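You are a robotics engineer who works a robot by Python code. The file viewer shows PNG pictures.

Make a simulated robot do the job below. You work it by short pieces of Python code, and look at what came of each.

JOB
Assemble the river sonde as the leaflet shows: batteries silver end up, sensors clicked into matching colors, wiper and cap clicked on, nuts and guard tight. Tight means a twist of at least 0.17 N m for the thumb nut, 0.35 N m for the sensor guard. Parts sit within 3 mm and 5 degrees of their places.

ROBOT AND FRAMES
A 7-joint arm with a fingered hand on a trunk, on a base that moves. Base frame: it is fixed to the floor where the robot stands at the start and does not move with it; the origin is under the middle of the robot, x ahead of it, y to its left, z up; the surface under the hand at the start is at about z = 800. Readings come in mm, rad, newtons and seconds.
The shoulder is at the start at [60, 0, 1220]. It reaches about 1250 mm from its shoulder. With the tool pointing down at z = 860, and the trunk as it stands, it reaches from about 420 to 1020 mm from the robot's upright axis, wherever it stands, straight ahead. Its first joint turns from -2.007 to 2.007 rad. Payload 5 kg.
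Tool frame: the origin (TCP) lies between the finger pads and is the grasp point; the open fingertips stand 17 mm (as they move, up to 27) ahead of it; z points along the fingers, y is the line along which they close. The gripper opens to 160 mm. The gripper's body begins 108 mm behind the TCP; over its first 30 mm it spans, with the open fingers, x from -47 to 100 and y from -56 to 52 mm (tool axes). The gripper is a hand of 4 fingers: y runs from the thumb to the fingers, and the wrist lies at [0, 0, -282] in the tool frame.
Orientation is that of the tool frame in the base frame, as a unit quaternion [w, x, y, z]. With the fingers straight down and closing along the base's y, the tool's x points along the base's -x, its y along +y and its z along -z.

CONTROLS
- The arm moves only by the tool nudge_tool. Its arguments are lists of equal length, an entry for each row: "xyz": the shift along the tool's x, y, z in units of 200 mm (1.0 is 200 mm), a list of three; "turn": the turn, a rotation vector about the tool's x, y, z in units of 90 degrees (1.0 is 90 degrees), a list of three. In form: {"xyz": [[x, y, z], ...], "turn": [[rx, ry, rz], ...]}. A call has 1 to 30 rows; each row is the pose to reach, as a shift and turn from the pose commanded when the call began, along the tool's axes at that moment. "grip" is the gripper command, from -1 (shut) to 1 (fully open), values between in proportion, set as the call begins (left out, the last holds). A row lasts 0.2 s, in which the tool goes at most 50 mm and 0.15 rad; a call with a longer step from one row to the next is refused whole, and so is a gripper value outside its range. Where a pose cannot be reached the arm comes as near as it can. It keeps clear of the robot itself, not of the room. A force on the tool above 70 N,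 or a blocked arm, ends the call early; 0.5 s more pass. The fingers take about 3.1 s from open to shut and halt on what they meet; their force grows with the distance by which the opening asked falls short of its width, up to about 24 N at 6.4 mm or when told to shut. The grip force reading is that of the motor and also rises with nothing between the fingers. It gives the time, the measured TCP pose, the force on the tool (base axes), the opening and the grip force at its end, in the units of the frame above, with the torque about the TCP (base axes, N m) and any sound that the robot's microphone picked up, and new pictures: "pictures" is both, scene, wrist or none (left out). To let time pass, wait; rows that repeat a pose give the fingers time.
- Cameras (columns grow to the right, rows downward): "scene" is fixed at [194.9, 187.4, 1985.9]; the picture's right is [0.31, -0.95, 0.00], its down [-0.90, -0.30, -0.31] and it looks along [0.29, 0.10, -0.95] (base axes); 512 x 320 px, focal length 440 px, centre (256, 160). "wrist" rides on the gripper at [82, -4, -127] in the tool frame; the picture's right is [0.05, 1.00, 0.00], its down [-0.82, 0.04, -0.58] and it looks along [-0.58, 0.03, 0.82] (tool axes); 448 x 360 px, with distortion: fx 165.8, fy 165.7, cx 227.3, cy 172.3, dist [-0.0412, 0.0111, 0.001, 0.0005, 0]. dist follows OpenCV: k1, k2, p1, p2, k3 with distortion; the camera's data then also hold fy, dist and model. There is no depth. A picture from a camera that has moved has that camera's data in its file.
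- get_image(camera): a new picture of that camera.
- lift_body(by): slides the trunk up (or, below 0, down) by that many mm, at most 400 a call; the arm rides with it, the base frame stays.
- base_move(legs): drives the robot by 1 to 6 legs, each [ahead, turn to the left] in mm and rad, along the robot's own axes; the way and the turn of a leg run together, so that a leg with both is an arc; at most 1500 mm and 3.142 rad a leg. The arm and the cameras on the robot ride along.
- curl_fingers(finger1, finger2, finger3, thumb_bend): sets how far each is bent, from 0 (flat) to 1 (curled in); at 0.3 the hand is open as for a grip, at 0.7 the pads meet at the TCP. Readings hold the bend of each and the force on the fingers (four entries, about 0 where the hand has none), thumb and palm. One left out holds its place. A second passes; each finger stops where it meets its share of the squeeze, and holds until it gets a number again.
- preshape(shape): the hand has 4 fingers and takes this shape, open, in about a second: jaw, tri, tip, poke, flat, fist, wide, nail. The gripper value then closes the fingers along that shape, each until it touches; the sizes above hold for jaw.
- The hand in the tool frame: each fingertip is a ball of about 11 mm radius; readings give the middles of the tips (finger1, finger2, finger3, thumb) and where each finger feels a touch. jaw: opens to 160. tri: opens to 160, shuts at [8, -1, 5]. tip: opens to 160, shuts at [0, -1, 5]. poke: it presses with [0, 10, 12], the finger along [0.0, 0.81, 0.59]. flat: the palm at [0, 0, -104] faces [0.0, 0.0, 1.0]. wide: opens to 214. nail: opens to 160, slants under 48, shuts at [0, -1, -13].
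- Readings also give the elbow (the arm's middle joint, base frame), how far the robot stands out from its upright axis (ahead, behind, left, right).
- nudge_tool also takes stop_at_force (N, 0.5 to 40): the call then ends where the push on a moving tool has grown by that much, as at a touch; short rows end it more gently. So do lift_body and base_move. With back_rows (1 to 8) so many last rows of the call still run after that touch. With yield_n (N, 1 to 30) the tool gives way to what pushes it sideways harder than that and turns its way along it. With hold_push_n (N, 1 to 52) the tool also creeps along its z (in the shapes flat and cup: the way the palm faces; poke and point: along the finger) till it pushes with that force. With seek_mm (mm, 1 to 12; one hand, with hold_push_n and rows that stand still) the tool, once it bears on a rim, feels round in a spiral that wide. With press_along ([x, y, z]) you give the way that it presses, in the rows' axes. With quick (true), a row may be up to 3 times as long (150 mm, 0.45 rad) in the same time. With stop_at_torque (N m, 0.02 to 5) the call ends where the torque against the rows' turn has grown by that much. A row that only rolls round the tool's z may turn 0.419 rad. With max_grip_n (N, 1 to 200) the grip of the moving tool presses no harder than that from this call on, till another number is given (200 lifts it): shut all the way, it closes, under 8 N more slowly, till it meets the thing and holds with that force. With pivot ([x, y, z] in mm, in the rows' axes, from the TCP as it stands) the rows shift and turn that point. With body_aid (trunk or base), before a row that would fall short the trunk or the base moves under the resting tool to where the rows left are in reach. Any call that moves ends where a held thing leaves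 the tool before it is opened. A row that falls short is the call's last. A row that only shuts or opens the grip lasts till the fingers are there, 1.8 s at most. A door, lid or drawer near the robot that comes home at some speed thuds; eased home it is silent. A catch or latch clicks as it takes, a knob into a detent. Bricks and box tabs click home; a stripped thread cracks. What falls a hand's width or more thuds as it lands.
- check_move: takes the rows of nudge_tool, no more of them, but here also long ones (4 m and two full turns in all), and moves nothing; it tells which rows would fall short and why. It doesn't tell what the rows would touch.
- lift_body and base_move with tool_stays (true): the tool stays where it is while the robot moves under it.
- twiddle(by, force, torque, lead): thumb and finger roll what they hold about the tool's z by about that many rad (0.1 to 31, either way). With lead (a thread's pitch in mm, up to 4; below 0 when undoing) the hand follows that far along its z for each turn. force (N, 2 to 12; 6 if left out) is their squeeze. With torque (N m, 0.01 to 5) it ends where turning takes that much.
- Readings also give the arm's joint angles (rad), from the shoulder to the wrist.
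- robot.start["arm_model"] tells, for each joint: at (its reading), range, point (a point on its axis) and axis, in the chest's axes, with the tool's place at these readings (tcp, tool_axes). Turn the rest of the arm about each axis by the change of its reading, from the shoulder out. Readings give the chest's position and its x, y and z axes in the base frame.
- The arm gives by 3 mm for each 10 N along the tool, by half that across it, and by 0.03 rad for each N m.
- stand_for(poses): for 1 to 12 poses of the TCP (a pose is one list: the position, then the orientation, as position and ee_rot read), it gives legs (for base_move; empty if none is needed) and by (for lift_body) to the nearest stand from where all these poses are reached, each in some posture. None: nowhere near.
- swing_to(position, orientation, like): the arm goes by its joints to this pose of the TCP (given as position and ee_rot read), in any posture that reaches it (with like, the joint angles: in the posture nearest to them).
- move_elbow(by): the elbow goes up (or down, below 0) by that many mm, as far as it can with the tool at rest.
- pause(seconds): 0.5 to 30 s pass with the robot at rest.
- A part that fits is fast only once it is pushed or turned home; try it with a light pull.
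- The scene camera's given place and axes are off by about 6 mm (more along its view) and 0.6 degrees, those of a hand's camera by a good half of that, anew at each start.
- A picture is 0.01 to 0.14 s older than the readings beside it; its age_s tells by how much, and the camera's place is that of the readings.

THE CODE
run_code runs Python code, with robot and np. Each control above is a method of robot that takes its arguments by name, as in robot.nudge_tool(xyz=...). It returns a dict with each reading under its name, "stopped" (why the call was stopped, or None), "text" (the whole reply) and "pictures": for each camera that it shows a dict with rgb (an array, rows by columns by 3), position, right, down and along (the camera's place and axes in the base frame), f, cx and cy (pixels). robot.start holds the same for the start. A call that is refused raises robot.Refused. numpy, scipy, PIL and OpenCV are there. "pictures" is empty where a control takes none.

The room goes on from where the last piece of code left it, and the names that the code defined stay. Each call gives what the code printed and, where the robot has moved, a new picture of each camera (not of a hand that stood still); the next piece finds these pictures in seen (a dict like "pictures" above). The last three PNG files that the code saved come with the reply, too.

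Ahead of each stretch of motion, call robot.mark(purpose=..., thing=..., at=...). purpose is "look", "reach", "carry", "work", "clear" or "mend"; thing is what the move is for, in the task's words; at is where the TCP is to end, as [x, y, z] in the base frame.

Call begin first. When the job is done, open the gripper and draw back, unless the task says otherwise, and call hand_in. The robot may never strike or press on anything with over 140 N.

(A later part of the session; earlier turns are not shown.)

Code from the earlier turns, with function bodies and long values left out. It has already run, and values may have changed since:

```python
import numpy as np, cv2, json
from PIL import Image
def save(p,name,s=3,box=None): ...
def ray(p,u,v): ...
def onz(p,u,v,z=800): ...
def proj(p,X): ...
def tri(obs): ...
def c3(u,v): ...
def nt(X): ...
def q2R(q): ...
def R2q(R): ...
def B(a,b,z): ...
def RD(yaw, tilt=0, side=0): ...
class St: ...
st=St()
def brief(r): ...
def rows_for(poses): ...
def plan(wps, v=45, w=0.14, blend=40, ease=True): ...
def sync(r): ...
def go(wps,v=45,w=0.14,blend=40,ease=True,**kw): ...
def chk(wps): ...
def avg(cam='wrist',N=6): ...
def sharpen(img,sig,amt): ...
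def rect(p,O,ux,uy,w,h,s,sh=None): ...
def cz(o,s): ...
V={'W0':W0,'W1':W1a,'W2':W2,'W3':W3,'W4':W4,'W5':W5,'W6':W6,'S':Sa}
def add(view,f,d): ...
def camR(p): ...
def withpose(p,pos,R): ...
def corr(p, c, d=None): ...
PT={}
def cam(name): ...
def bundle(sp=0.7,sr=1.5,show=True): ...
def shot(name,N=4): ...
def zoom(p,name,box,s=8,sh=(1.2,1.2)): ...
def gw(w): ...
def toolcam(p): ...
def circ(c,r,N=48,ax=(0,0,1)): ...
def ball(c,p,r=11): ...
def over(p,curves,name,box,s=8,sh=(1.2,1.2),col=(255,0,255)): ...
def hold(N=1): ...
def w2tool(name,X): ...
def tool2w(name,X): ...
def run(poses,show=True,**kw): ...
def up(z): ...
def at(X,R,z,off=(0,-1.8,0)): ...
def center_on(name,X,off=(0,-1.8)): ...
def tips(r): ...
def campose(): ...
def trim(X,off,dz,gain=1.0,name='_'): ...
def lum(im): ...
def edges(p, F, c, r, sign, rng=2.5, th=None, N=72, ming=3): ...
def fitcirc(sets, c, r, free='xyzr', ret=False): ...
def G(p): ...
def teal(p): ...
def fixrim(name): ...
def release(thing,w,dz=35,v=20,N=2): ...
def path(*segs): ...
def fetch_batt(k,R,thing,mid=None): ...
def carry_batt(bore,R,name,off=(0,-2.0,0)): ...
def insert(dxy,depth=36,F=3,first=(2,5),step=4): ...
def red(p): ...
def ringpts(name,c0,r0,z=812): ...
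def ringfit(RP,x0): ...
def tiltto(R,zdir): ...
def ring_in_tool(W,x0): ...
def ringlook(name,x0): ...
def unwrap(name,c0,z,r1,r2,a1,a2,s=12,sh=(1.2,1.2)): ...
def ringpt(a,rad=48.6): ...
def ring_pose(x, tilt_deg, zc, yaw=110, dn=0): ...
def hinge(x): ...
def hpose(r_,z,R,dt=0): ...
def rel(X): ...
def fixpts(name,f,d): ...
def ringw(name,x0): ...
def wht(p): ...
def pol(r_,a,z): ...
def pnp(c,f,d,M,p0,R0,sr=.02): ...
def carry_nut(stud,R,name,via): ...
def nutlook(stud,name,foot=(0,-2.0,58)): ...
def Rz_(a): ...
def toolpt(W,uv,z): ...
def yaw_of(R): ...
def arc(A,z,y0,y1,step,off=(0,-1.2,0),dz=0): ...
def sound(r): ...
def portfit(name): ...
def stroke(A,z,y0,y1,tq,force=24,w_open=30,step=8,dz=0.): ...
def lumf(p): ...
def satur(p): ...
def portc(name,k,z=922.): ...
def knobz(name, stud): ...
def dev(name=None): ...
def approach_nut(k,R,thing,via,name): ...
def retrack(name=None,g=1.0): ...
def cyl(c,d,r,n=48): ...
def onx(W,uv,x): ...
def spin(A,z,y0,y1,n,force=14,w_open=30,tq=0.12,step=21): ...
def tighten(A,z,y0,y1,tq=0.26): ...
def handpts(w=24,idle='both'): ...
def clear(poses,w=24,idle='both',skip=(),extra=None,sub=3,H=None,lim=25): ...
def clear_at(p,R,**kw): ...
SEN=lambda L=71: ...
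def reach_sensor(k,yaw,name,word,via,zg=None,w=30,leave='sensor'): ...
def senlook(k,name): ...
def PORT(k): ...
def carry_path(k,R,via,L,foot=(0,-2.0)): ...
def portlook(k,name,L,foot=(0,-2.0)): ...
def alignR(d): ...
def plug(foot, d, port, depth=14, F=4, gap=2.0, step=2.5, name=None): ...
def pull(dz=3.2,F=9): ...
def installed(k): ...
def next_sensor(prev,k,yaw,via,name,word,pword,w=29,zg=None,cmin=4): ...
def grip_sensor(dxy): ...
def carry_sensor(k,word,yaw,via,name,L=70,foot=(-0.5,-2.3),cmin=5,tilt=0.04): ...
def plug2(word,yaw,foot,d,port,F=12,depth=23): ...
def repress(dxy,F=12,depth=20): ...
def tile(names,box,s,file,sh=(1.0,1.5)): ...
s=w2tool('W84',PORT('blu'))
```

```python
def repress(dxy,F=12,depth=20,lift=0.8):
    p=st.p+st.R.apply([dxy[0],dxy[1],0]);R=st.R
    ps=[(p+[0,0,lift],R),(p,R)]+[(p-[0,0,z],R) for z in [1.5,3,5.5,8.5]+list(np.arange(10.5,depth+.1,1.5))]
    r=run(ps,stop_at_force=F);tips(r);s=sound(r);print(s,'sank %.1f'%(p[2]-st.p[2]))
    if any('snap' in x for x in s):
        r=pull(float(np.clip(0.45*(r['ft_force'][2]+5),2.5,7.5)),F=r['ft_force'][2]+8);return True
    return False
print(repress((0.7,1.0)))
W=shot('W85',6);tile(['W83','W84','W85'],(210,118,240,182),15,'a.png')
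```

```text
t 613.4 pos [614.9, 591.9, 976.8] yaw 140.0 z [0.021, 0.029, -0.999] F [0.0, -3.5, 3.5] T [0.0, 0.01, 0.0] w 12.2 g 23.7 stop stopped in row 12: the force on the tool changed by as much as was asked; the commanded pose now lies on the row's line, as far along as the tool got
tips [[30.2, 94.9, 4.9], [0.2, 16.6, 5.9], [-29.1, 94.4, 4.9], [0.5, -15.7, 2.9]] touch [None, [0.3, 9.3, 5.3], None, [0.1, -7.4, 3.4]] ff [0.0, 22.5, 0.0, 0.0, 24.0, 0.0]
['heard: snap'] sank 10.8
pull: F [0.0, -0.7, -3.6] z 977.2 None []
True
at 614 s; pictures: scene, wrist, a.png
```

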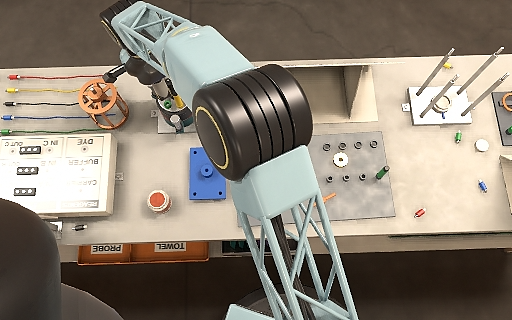

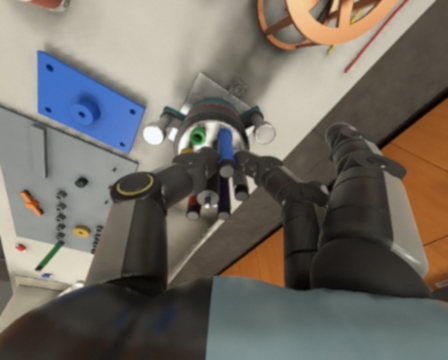

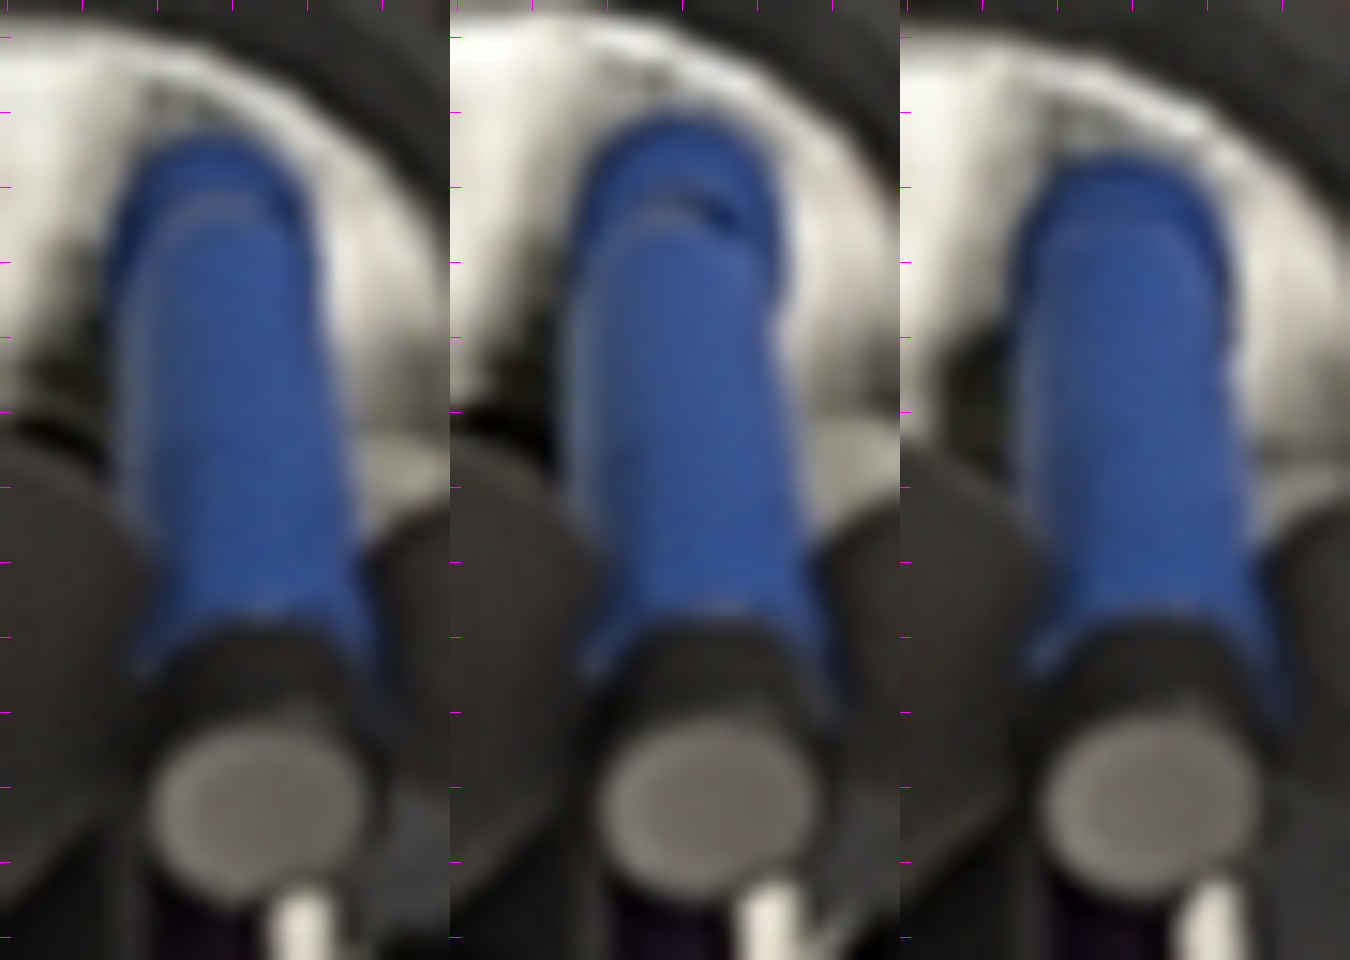

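```python
next_sensor('blu','grn',166,[(up(1045),None),(B(620,255,1045),RD(150))],'W86','green','blue',w=26,zg=889.3,cmin=2)
```

```text
26
clear {'post': (6.6, 2, [0, -26, 4]), 'pin': (13.1, 2, [0, -26, 4]), 'yel': (8.9, 1, [0, -36, -17]), 'wht': (10.2, 2, [0, 21, 6])}
t 621.1 pos [611.8, -36.3, 887.6] yaw 166.0 z [-0.002, -0.002, -1.0] F [0.5, -0.2, -0.9] T [0.01, 0.0, 0.0] w 26.4 g 0.0 stop None
tips [[30.0, 124.1, -14.6], [0.2, 22.9, 5.7], [-29.9, 122.8, -13.2], [-0.3, -25.5, 3.2]] touch None ff [0.0, 0.0, 0.0, 0.1, 0.0, 0.0]
top in tool [-1.7 -1.  -3.3]
dev [-1.  -0.1 -2.2]
at 621 s; pictures: scene, wrist, b.png
```

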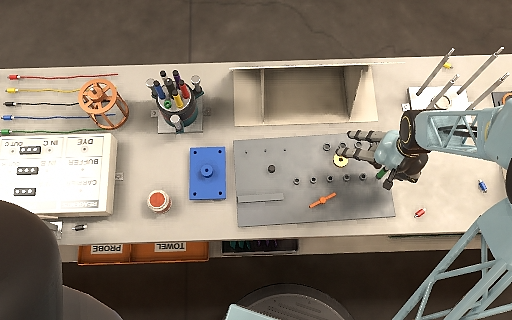

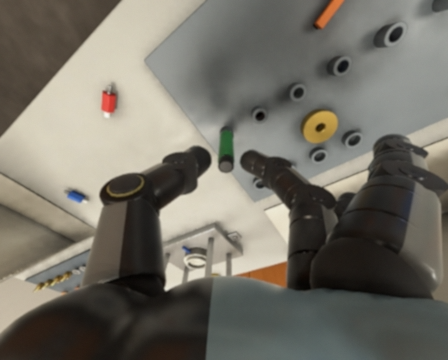

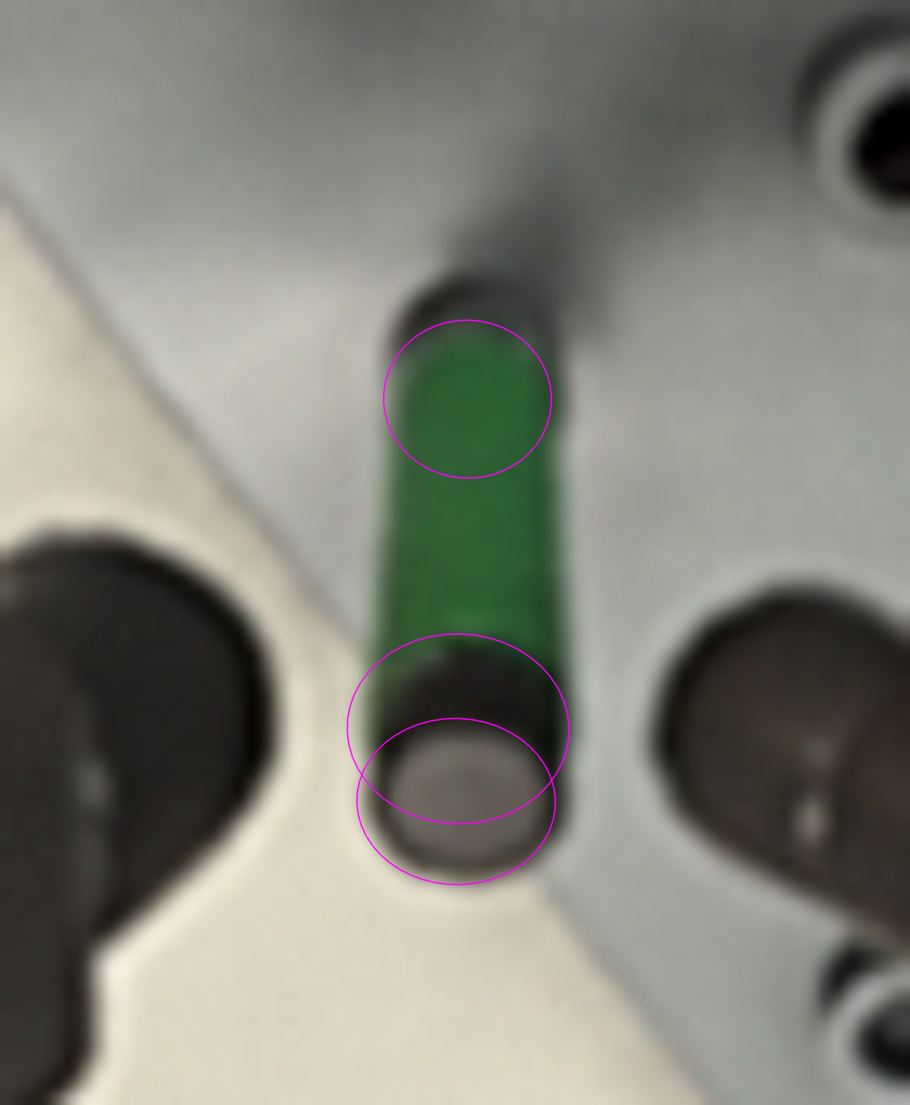

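```python
p=st.p+st.R.apply([-0.3,0.5,-1.5])
r=run([(p,st.R)],grip=-1,max_grip_n=15);tips(r)
W=shot('W87',4);tile(['W86','W87'],(205,118,245,182),15,'a.png');print(w2tool('W87',PT['grn']))
```

```text
t 621.8 pos [611.4, -34.7, 889.7] yaw 166.0 z [-0.002, -0.002, -1.0] F [0.1, -0.2, -0.7] T [0.01, 0.01, 0.01] w 14.8 g 0.1 stop None
tips [[30.0, 124.1, -14.6], [0.3, 18.7, 6.4], [-29.9, 122.8, -13.2], [0.3, -20.4, 4.0]] touch None ff [0.0, 0.0, 0.0, 0.0, 0.0, 0.0]
[-0.5 -1.9 -1.2]
at 622 s; pictures: scene, wrist, a.png
```

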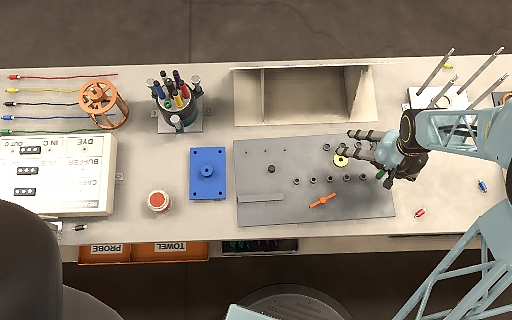

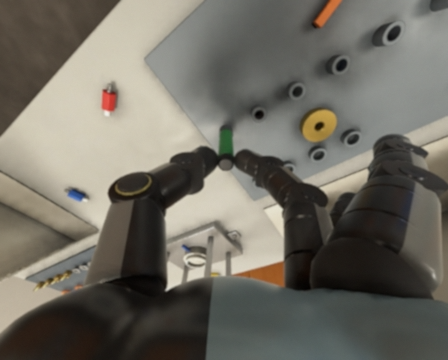

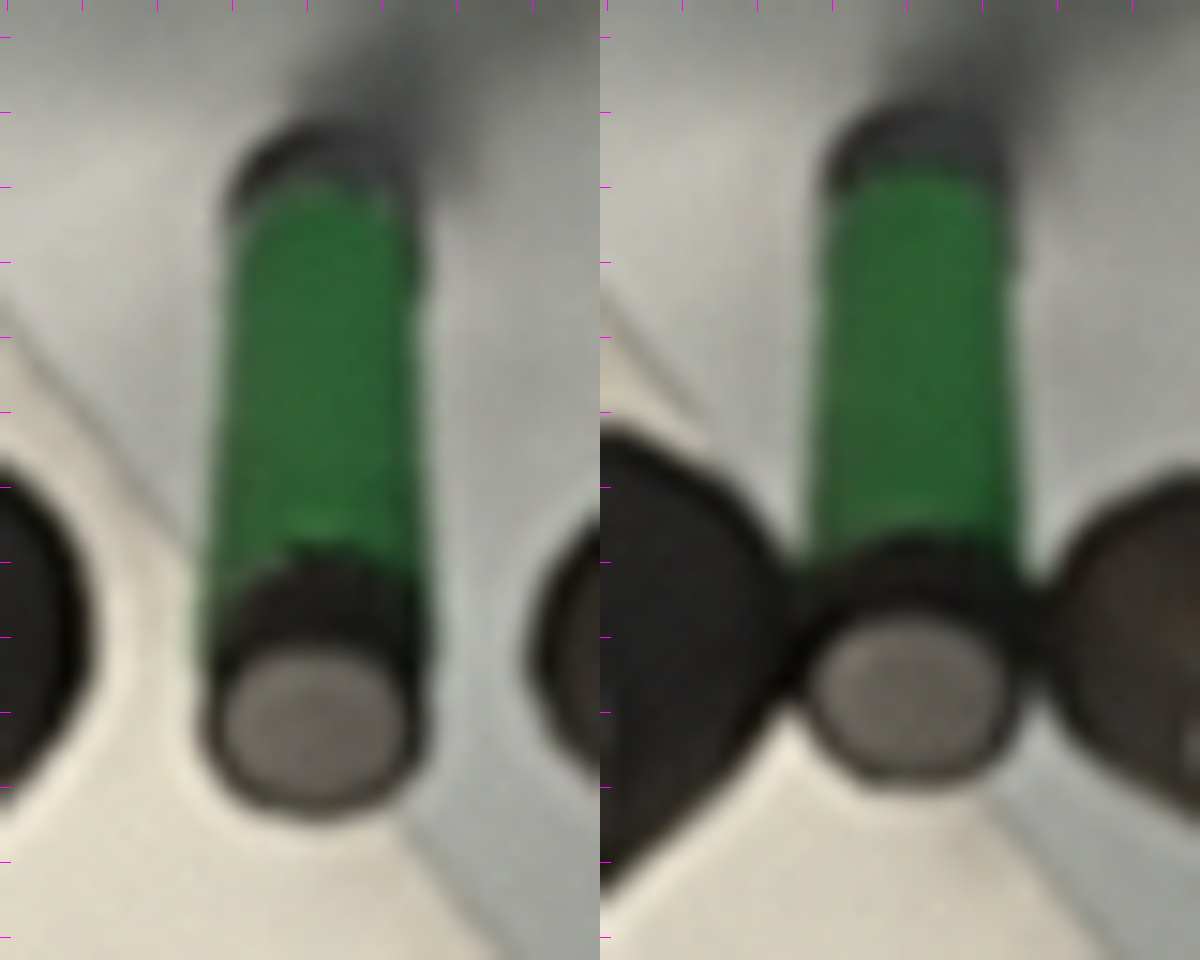

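```python
r=run(hold(1),grip=-1);tips(r);assert r['finger forces'][1]>8
P_=nt(PORT('grn'))
carry_sensor('grn','green',166,[(B(610,200,1040),None),(B(P_[0]-35,P_[1]+20,1050),None)],'W88',L=77,tilt=0.035,foot=(-0.7,-3.3),cmin=1)
tile(['W87','W88'],(205,112,245,176),15,'c.png')
```

```text
t 622.6 pos [611.5, -34.5, 889.5] yaw 166.0 z [0.0, 0.0, -1.0] F [0.6, 0.2, 0.3] T [0.04, -0.02, -0.01] w 9.3 g 15.4 stop None
tips [[30.0, 115.9, -7.2], [-0.5, 14.9, 5.4], [-29.8, 109.1, -1.7], [0.2, -16.8, 4.2]] touch [None, [0.0, 7.8, 8.5], None, [-0.8, -6.6, 5.5]] ff [0.1, 14.1, 0.0, 0.1, 13.5, 0.0]
27
clear {'post': (15.1, 23, [0, -2, 69]), 'yel': (2.5, 27, [0, -21, 4]), 'blu': (4.7, 27, [0, 16, 6])}
t 628.5 pos [592.6, 567.8, 1000.1] yaw 166.0 z [0.01, 0.035, -0.999] F [-0.1, -0.7, -0.8] T [0.01, -0.01, -0.02] w 8.2 g 15.0 stop None
tips [[29.7, 94.3, 5.0], [-0.5, 14.9, 5.4], [-30.2, 99.5, 3.2], [0.5, -16.2, 3.7]] touch [None, [-0.3, 8.5, 7.6], None, [0.1, -7.4, 6.3]] ff [0.0, 13.6, 0.0, 0.0, 13.7, 0.0]
port in tool [-0.4 -4.  79.3]
dev [ 0.3  0.4 -2.1]
at 628 s; pictures: scene, wrist, b.png, a.png, c.png
```

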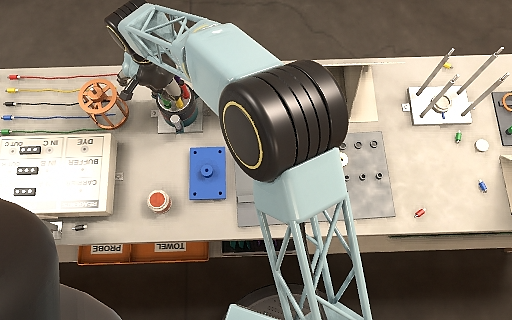

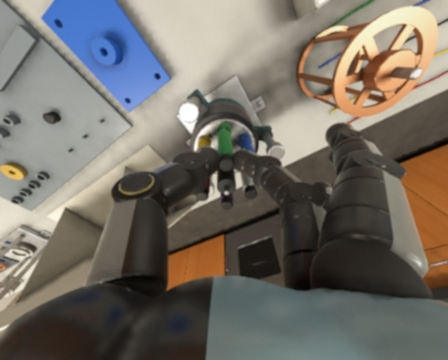

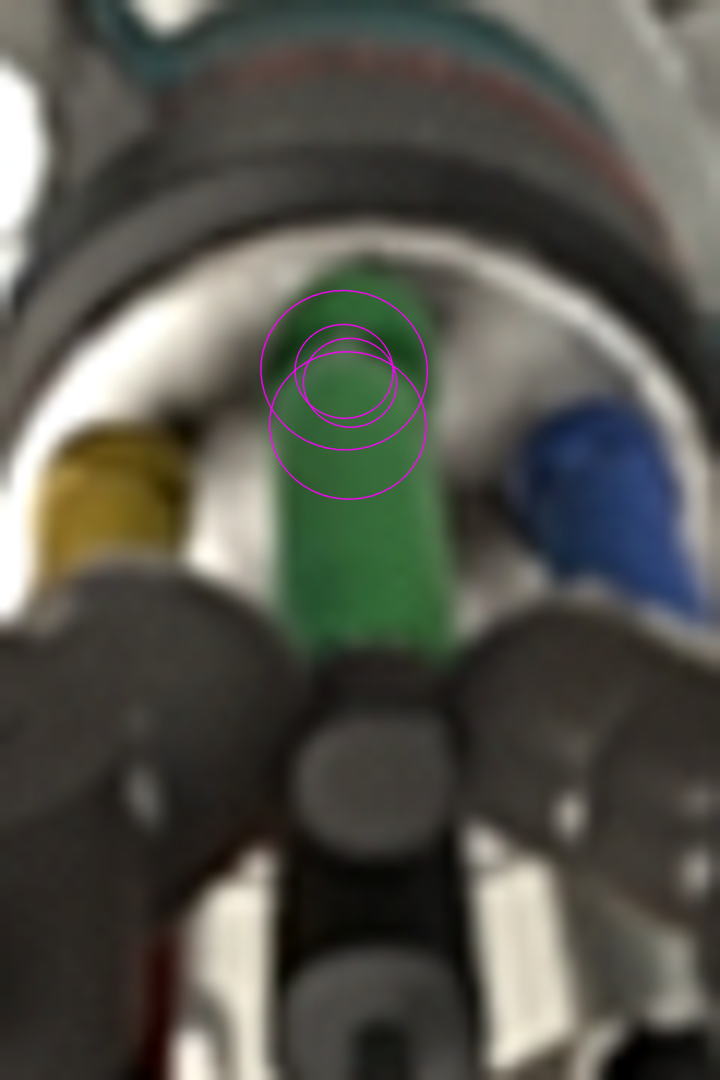

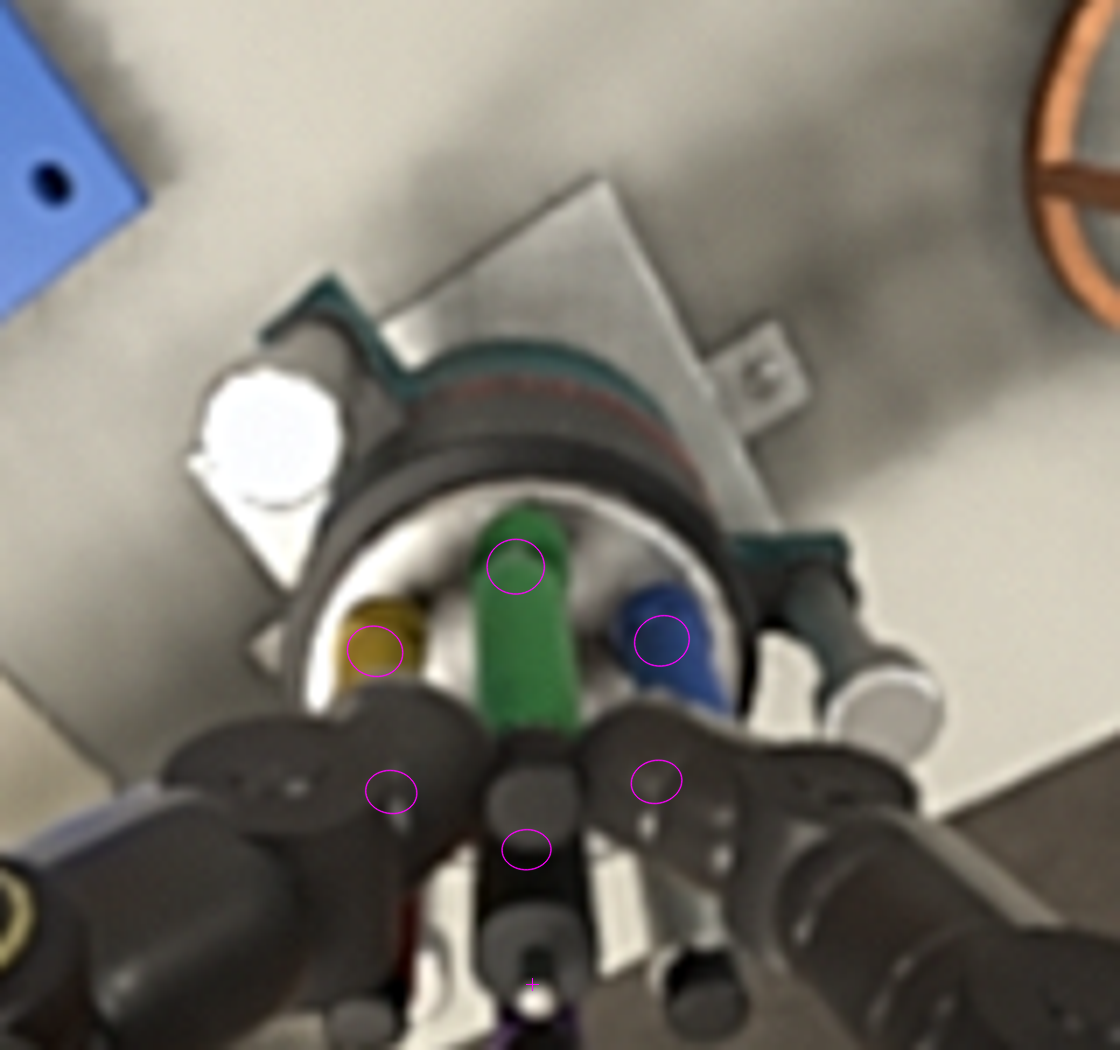

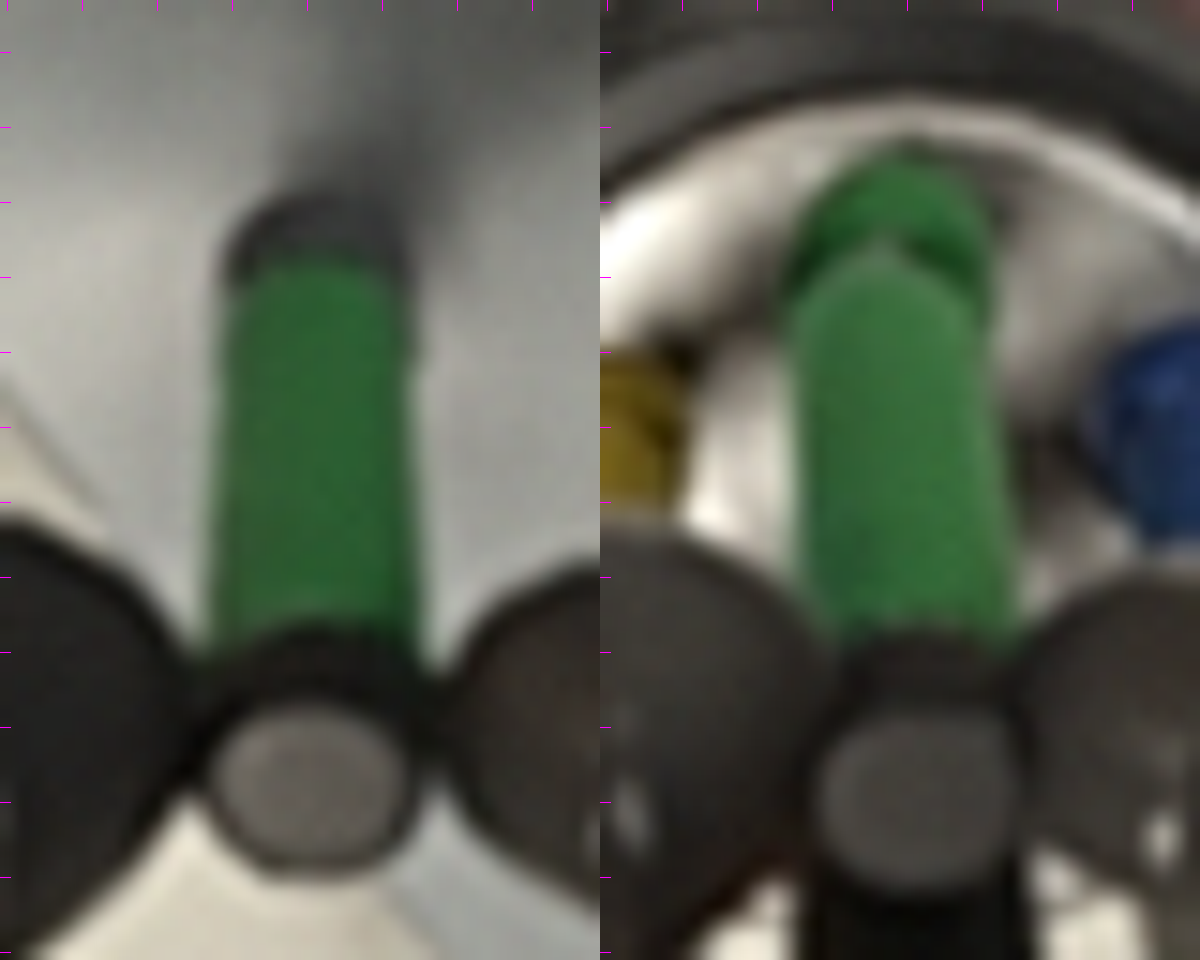

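```python
robot.mark(purpose='work',thing='green sensor',at=up(987).tolist())
p=st.p+st.R.apply([-0.1,0.9,0]);R=st.R;sh=R.apply([0,-1.3,0])
ps=[(p,R)]+[(p-[0,0,z]+sh*np.clip((z-6)/5,0,1),R) for z in (1.5,3,4.5,6.5,8.5,10.5,12)]
r=run(ps,stop_at_force=4,pictures='wrist');tips(r);print(sound(r))
W=shot('W89',4);dev('W89');tile(['W88','W89'],(195,112,255,190),13,'c.png')
```

```text
t 630.4 pos [591.7, 567.9, 989.9] yaw 165.9 z [0.008, 0.035, -0.999] F [0.4, 1.0, 0.5] T [0.01, -0.02, 0.01] w 8.2 g 15.0 stop None
tips [[29.7, 94.3, 5.0], [-0.5, 14.9, 5.4], [-30.2, 99.5, 3.2], [0.5, -16.2, 3.7]] touch [None, [0.9, 7.4, 8.1], None, [0.3, -6.7, 6.5]] ff [0.1, 14.1, 0.0, 0.1, 13.6, 0.0]
[]
dev [-1.8  0.7 -0.9]
at 630 s; pictures: scene, wrist, c.png
```

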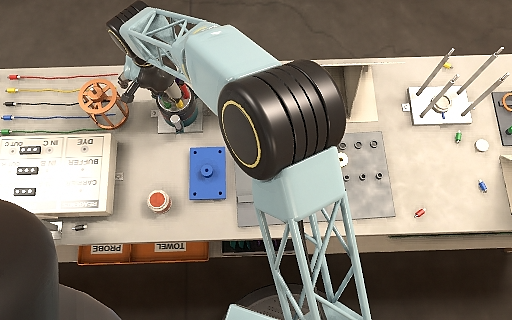

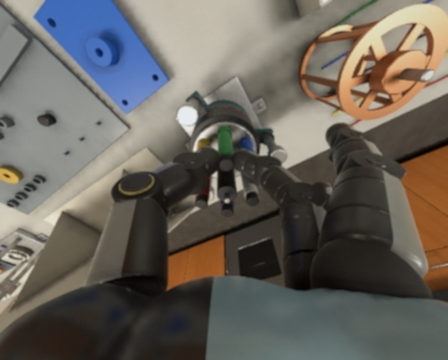

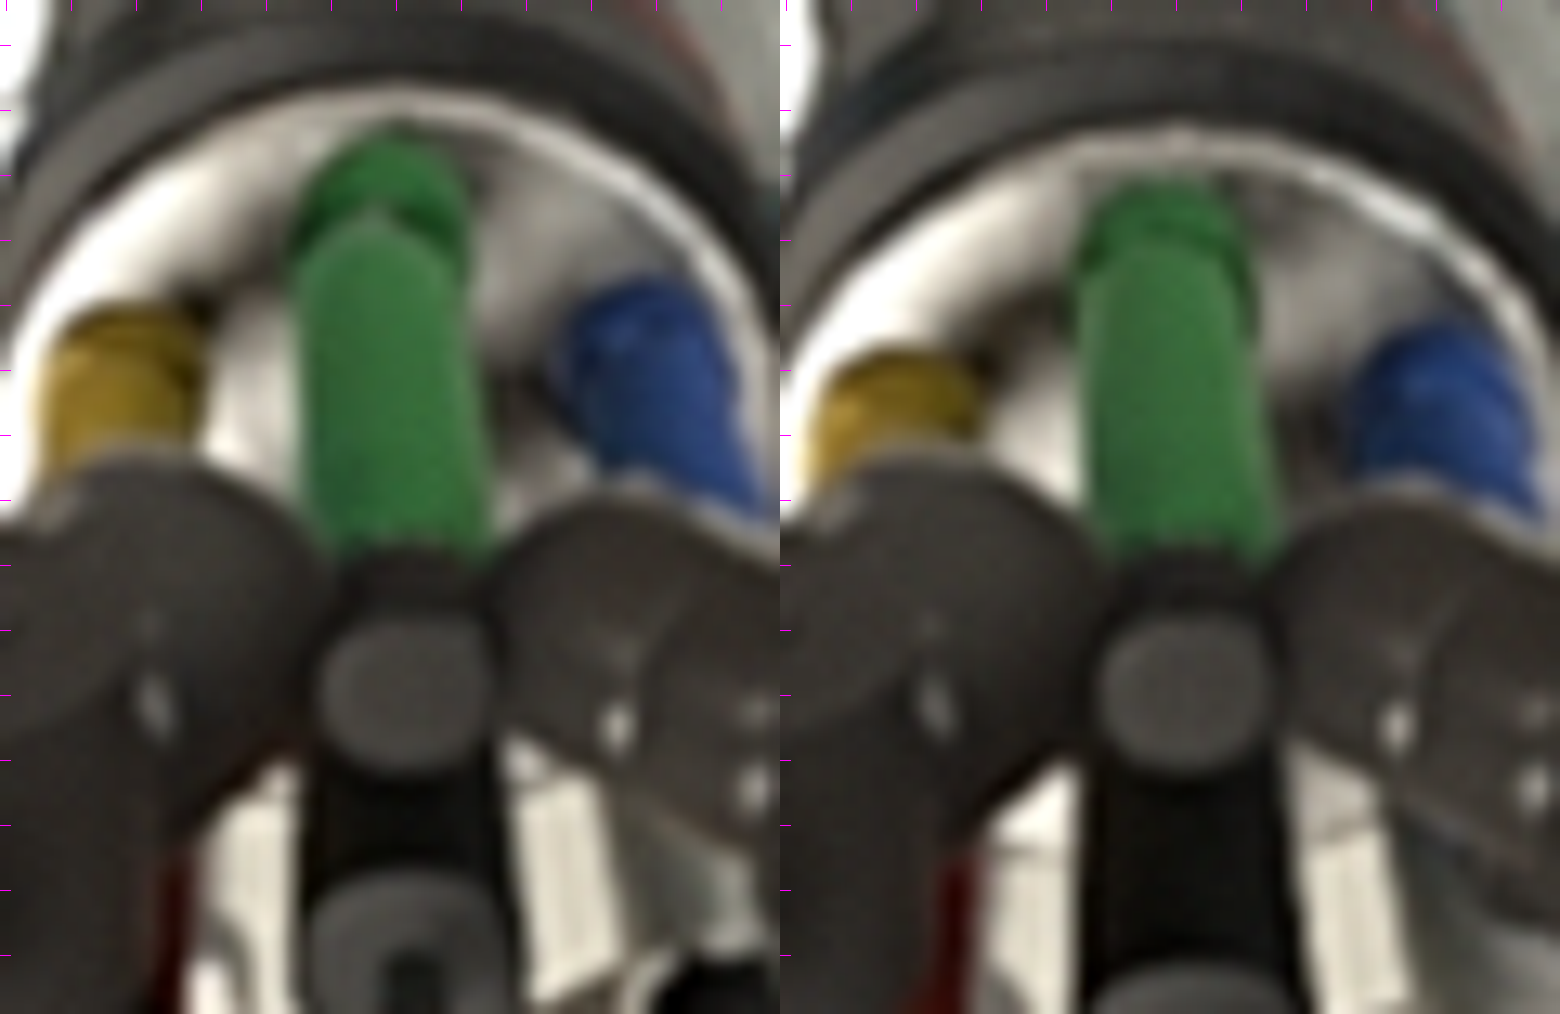

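```python
r=run([(st.p-[0,0,z],st.R) for z in np.arange(1.5,12.1,1.5)],stop_at_force=12,max_grip_n=20,grip=-1);tips(r);s=sound(r);print(s)
if any('snap' in x for x in s): r=pull(float(np.clip(0.45*(r['ft_force'][2]+4),2.2,7.5)),F=r['ft_force'][2]+7);tips(r)
W=shot('W90',4);dev('W90');tile(['W89','W90'],(195,112,255,190),13,'c.png')
```

```text
t 632.3 pos [593.1, 567.6, 987.5] yaw 165.9 z [0.008, 0.035, -0.999] F [0.5, -1.7, 3.2] T [0.0, 0.02, 0.02] w 8.9 g 20.2 stop stopped in row 7: the force on the tool changed by as much as was asked; the commanded pose now lies on the row's line, as far along as the tool got
tips [[29.7, 94.3, 5.0], [-0.5, 14.9, 5.4], [-29.4, 93.7, 4.3], [0.5, -16.2, 3.7]] touch [None, [0.3, 8.3, 7.3], None, [0.6, -7.4, 6.4]] ff [0.1, 20.2, 0.0, 0.0, 21.0, 0.1]
['heard: snap']
pull: F [-0.3, 0.3, -3.0] z 987.8 None []
tips [[29.7, 94.3, 5.0], [-0.5, 14.9, 5.4], [-29.4, 93.7, 4.3], [0.5, -16.2, 3.7]] touch [None, [0.5, 7.9, 7.1], None, [-0.6, -6.8, 5.3]] ff [0.1, 18.9, 0.0, 0.0, 18.7, 0.0]
dev [-0.4 -0.1 -2.4]
at 633 s; pictures: scene, wrist, c.png
```

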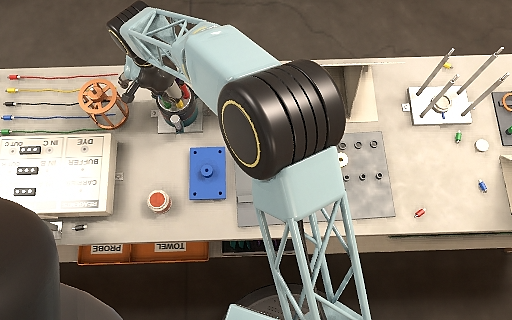

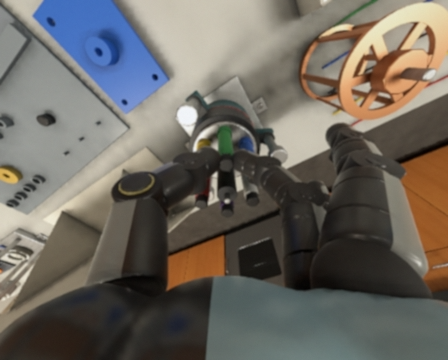

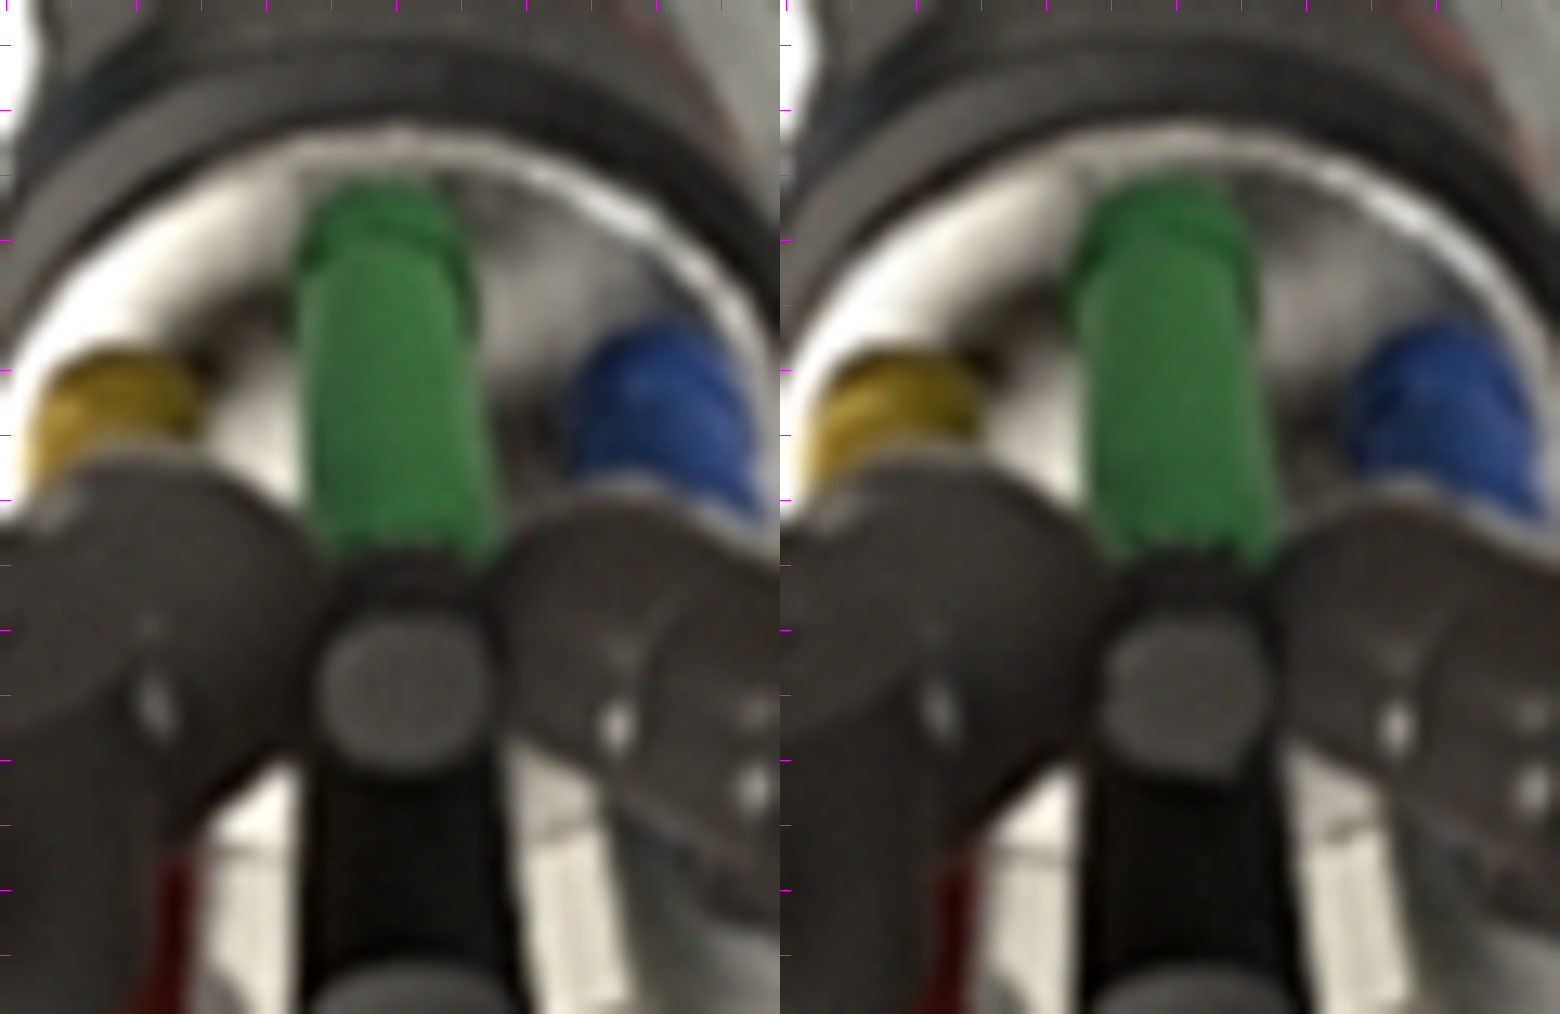

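```python
def patch(name,X,h=40,s=7,curves=None):
    c=cam(name);u,v=proj(c,np.array([X]))[0];box=(int(u-h),int(v-h),int(u+h),int(v+h))
    if curves is None: curves=[]
    over(c,curves,'_t.png',box,s);print(name,box);return np.array(Image.open('_t.png'))
w0=PT['wip'];print(nt(w0),nt(PT['wipA']),nt(PT['wipB']))
Image.fromarray(np.hstack([patch(k,w0,50,6) for k in ('W71','W77','W81')])).save('a.png')
Image.fromarray(np.hstack([patch(k,w0,50,6,[circ(w0,9),PT['wipA'],PT['wipB']]) for k in ('W71','W77','W81')])).save('b.png')
print([k for k in V.keys()][:14])
```

```text
[498.3 -81.5 822.1] [ 515.2 -117.6  818.4] [480.9 -45.2 818.1]
W71 (163, 142, 263, 242)
W77 (126, 62, 226, 162)
W81 (140, 36, 240, 136)
W71 (163, 142, 263, 242)
W77 (126, 62, 226, 162)
W81 (140, 36, 240, 136)
['W0', 'W1', 'W2', 'W3', 'W4', 'W5', 'W6', 'S', 'W7', 'W8', 'W9', 'W10', 'W11', 'W12']
at 633 s; pictures: a.png, _t.png, b.png
```

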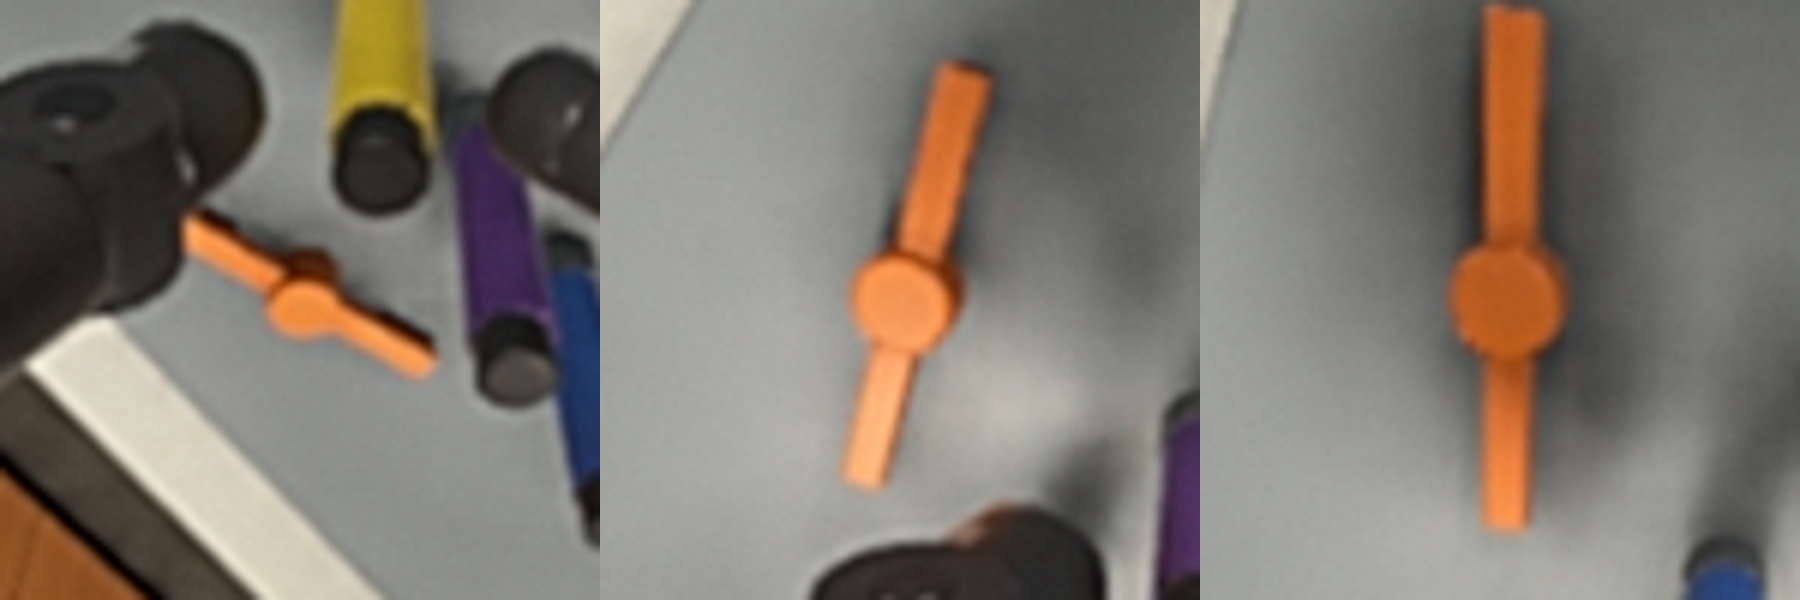

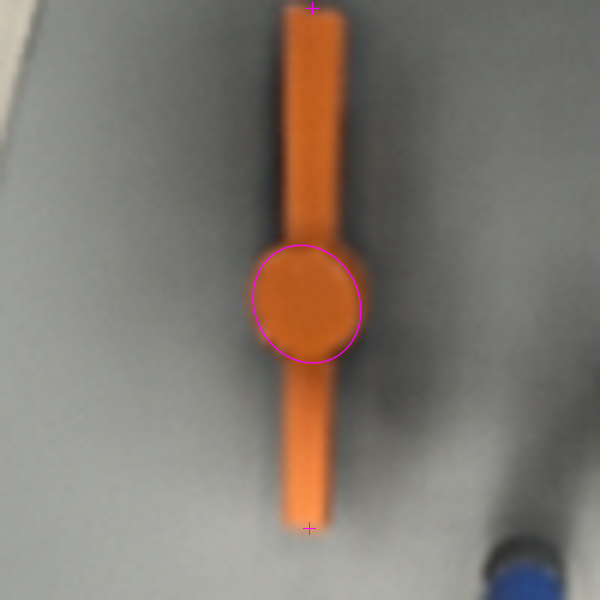

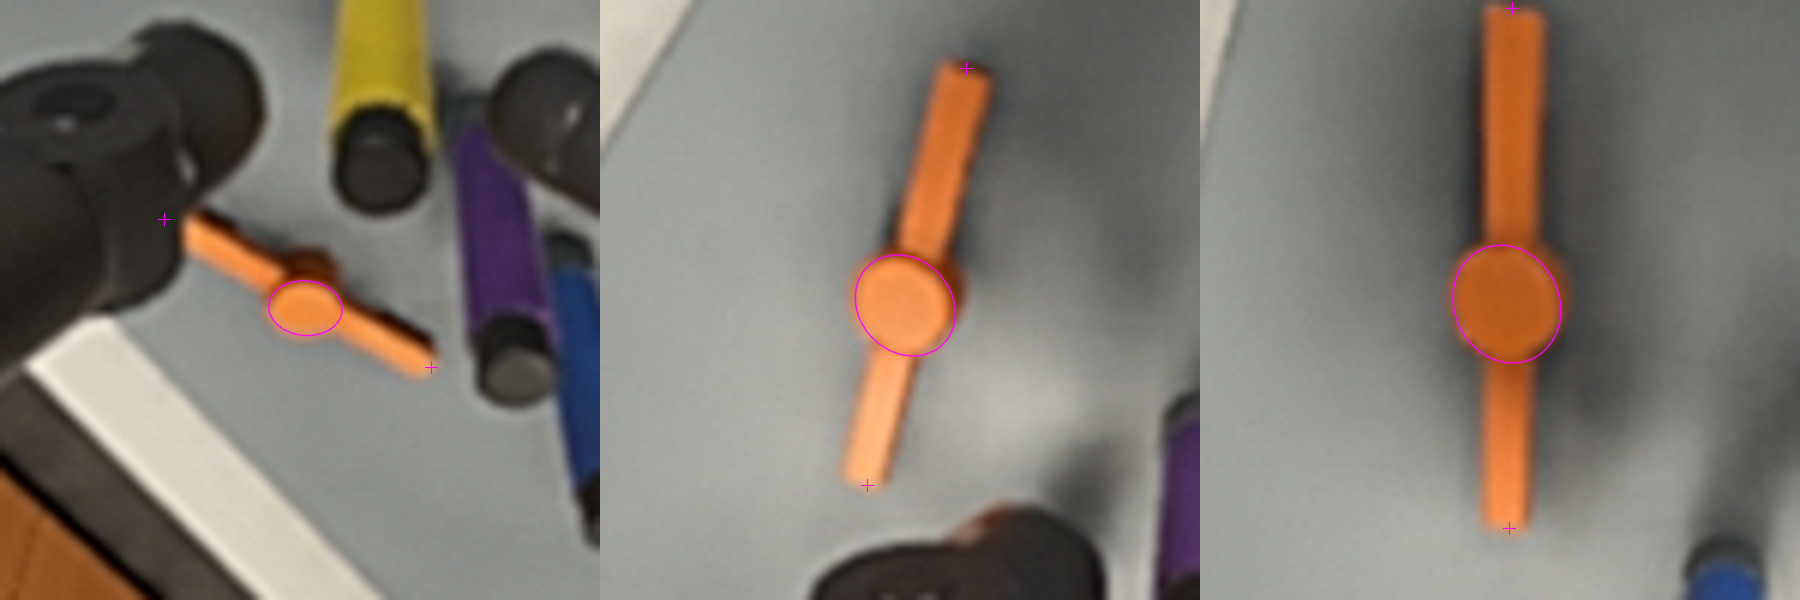

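```python
installed('grn')
dW=PT['wipB']-PT['wipA'];yw=np.degrees(np.arctan2(dW[1],dW[0]));print(yw)
RW=RD(yw);pg=at(PT['wip'],RW,825.0,(0,-1.0,0))
p0=st.p.copy();R0=st.R;p1=p0+R0.apply([1.5,0,0])
first=[(p0,R0),(p1+[0,0,2],R0),(p1+[0,0,9],R0),(p1+[0,0,24],R0)]
ps=path((first,None),([(np.r_[p1[:2],1040],None),(B(640,240,1040),RD(155)),(pg+[0,0,85],RW),(pg+[0,0,34],RW)],dict(v=40,blend=35)),([(pg+[0,0,24],RW)],dict(v=5,ease=False)))
print(len(ps));c=clear(ps,18,skip=('grn',),lim=20)
robot.mark(purpose='clear',thing='green sensor',at=np.r_[p1[:2],1040].tolist())
run(ps[:4],grip=gw(17),stop_at_force=15)
if not st.r['stopped']:
    robot.mark(purpose='reach',thing='wiper',at=pg.tolist())
    r=run(ps[4:],grip=gw(30),pictures='wrist');tips(r)
    W=shot('W91',4);print(w2tool('W91',PT['wip']));dev('W91')
    over(cam('W91'),[circ(PT['wip'],9),PT['wipA'],PT['wipB']],'b.png',(185,100,265,190),12)
```

```text
135.5490201511489
22
clear {'post': (16.8, 1, [0, 17, 6]), 'yel': (-1.9, 1, [0, -24, 1]), 'blu': (-1.5, 1, [0, 22, 0])}
t 635.2 pos [590.9, 568.3, 1016.7] yaw 165.9 z [0.008, 0.035, -0.999] F [-0.5, 1.3, -0.3] T [0.03, -0.02, -0.01] w 19.3 g 0.1 stop None
t 639.2 pos [496.4, 96.1, 850.5] yaw 135.5 z [-0.003, -0.001, -1.0] F [-0.4, 0.3, 0.2] T [0.0, 0.04, 0.02] w 30.0 g 0.0 stop None
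tips [[30.1, 124.4, -15.7], [-0.8, 26.2, 6.7], [-29.8, 124.6, -15.4], [0.0, -28.2, 3.7]] touch None ff [0.0, 0.1, 0.0, 0.0, 0.0, 0.0]
[ 1.  -1.1 29.2]
dev [ 0.5 -0.4  2.1]
at 639 s; pictures: scene, wrist, b.png
```

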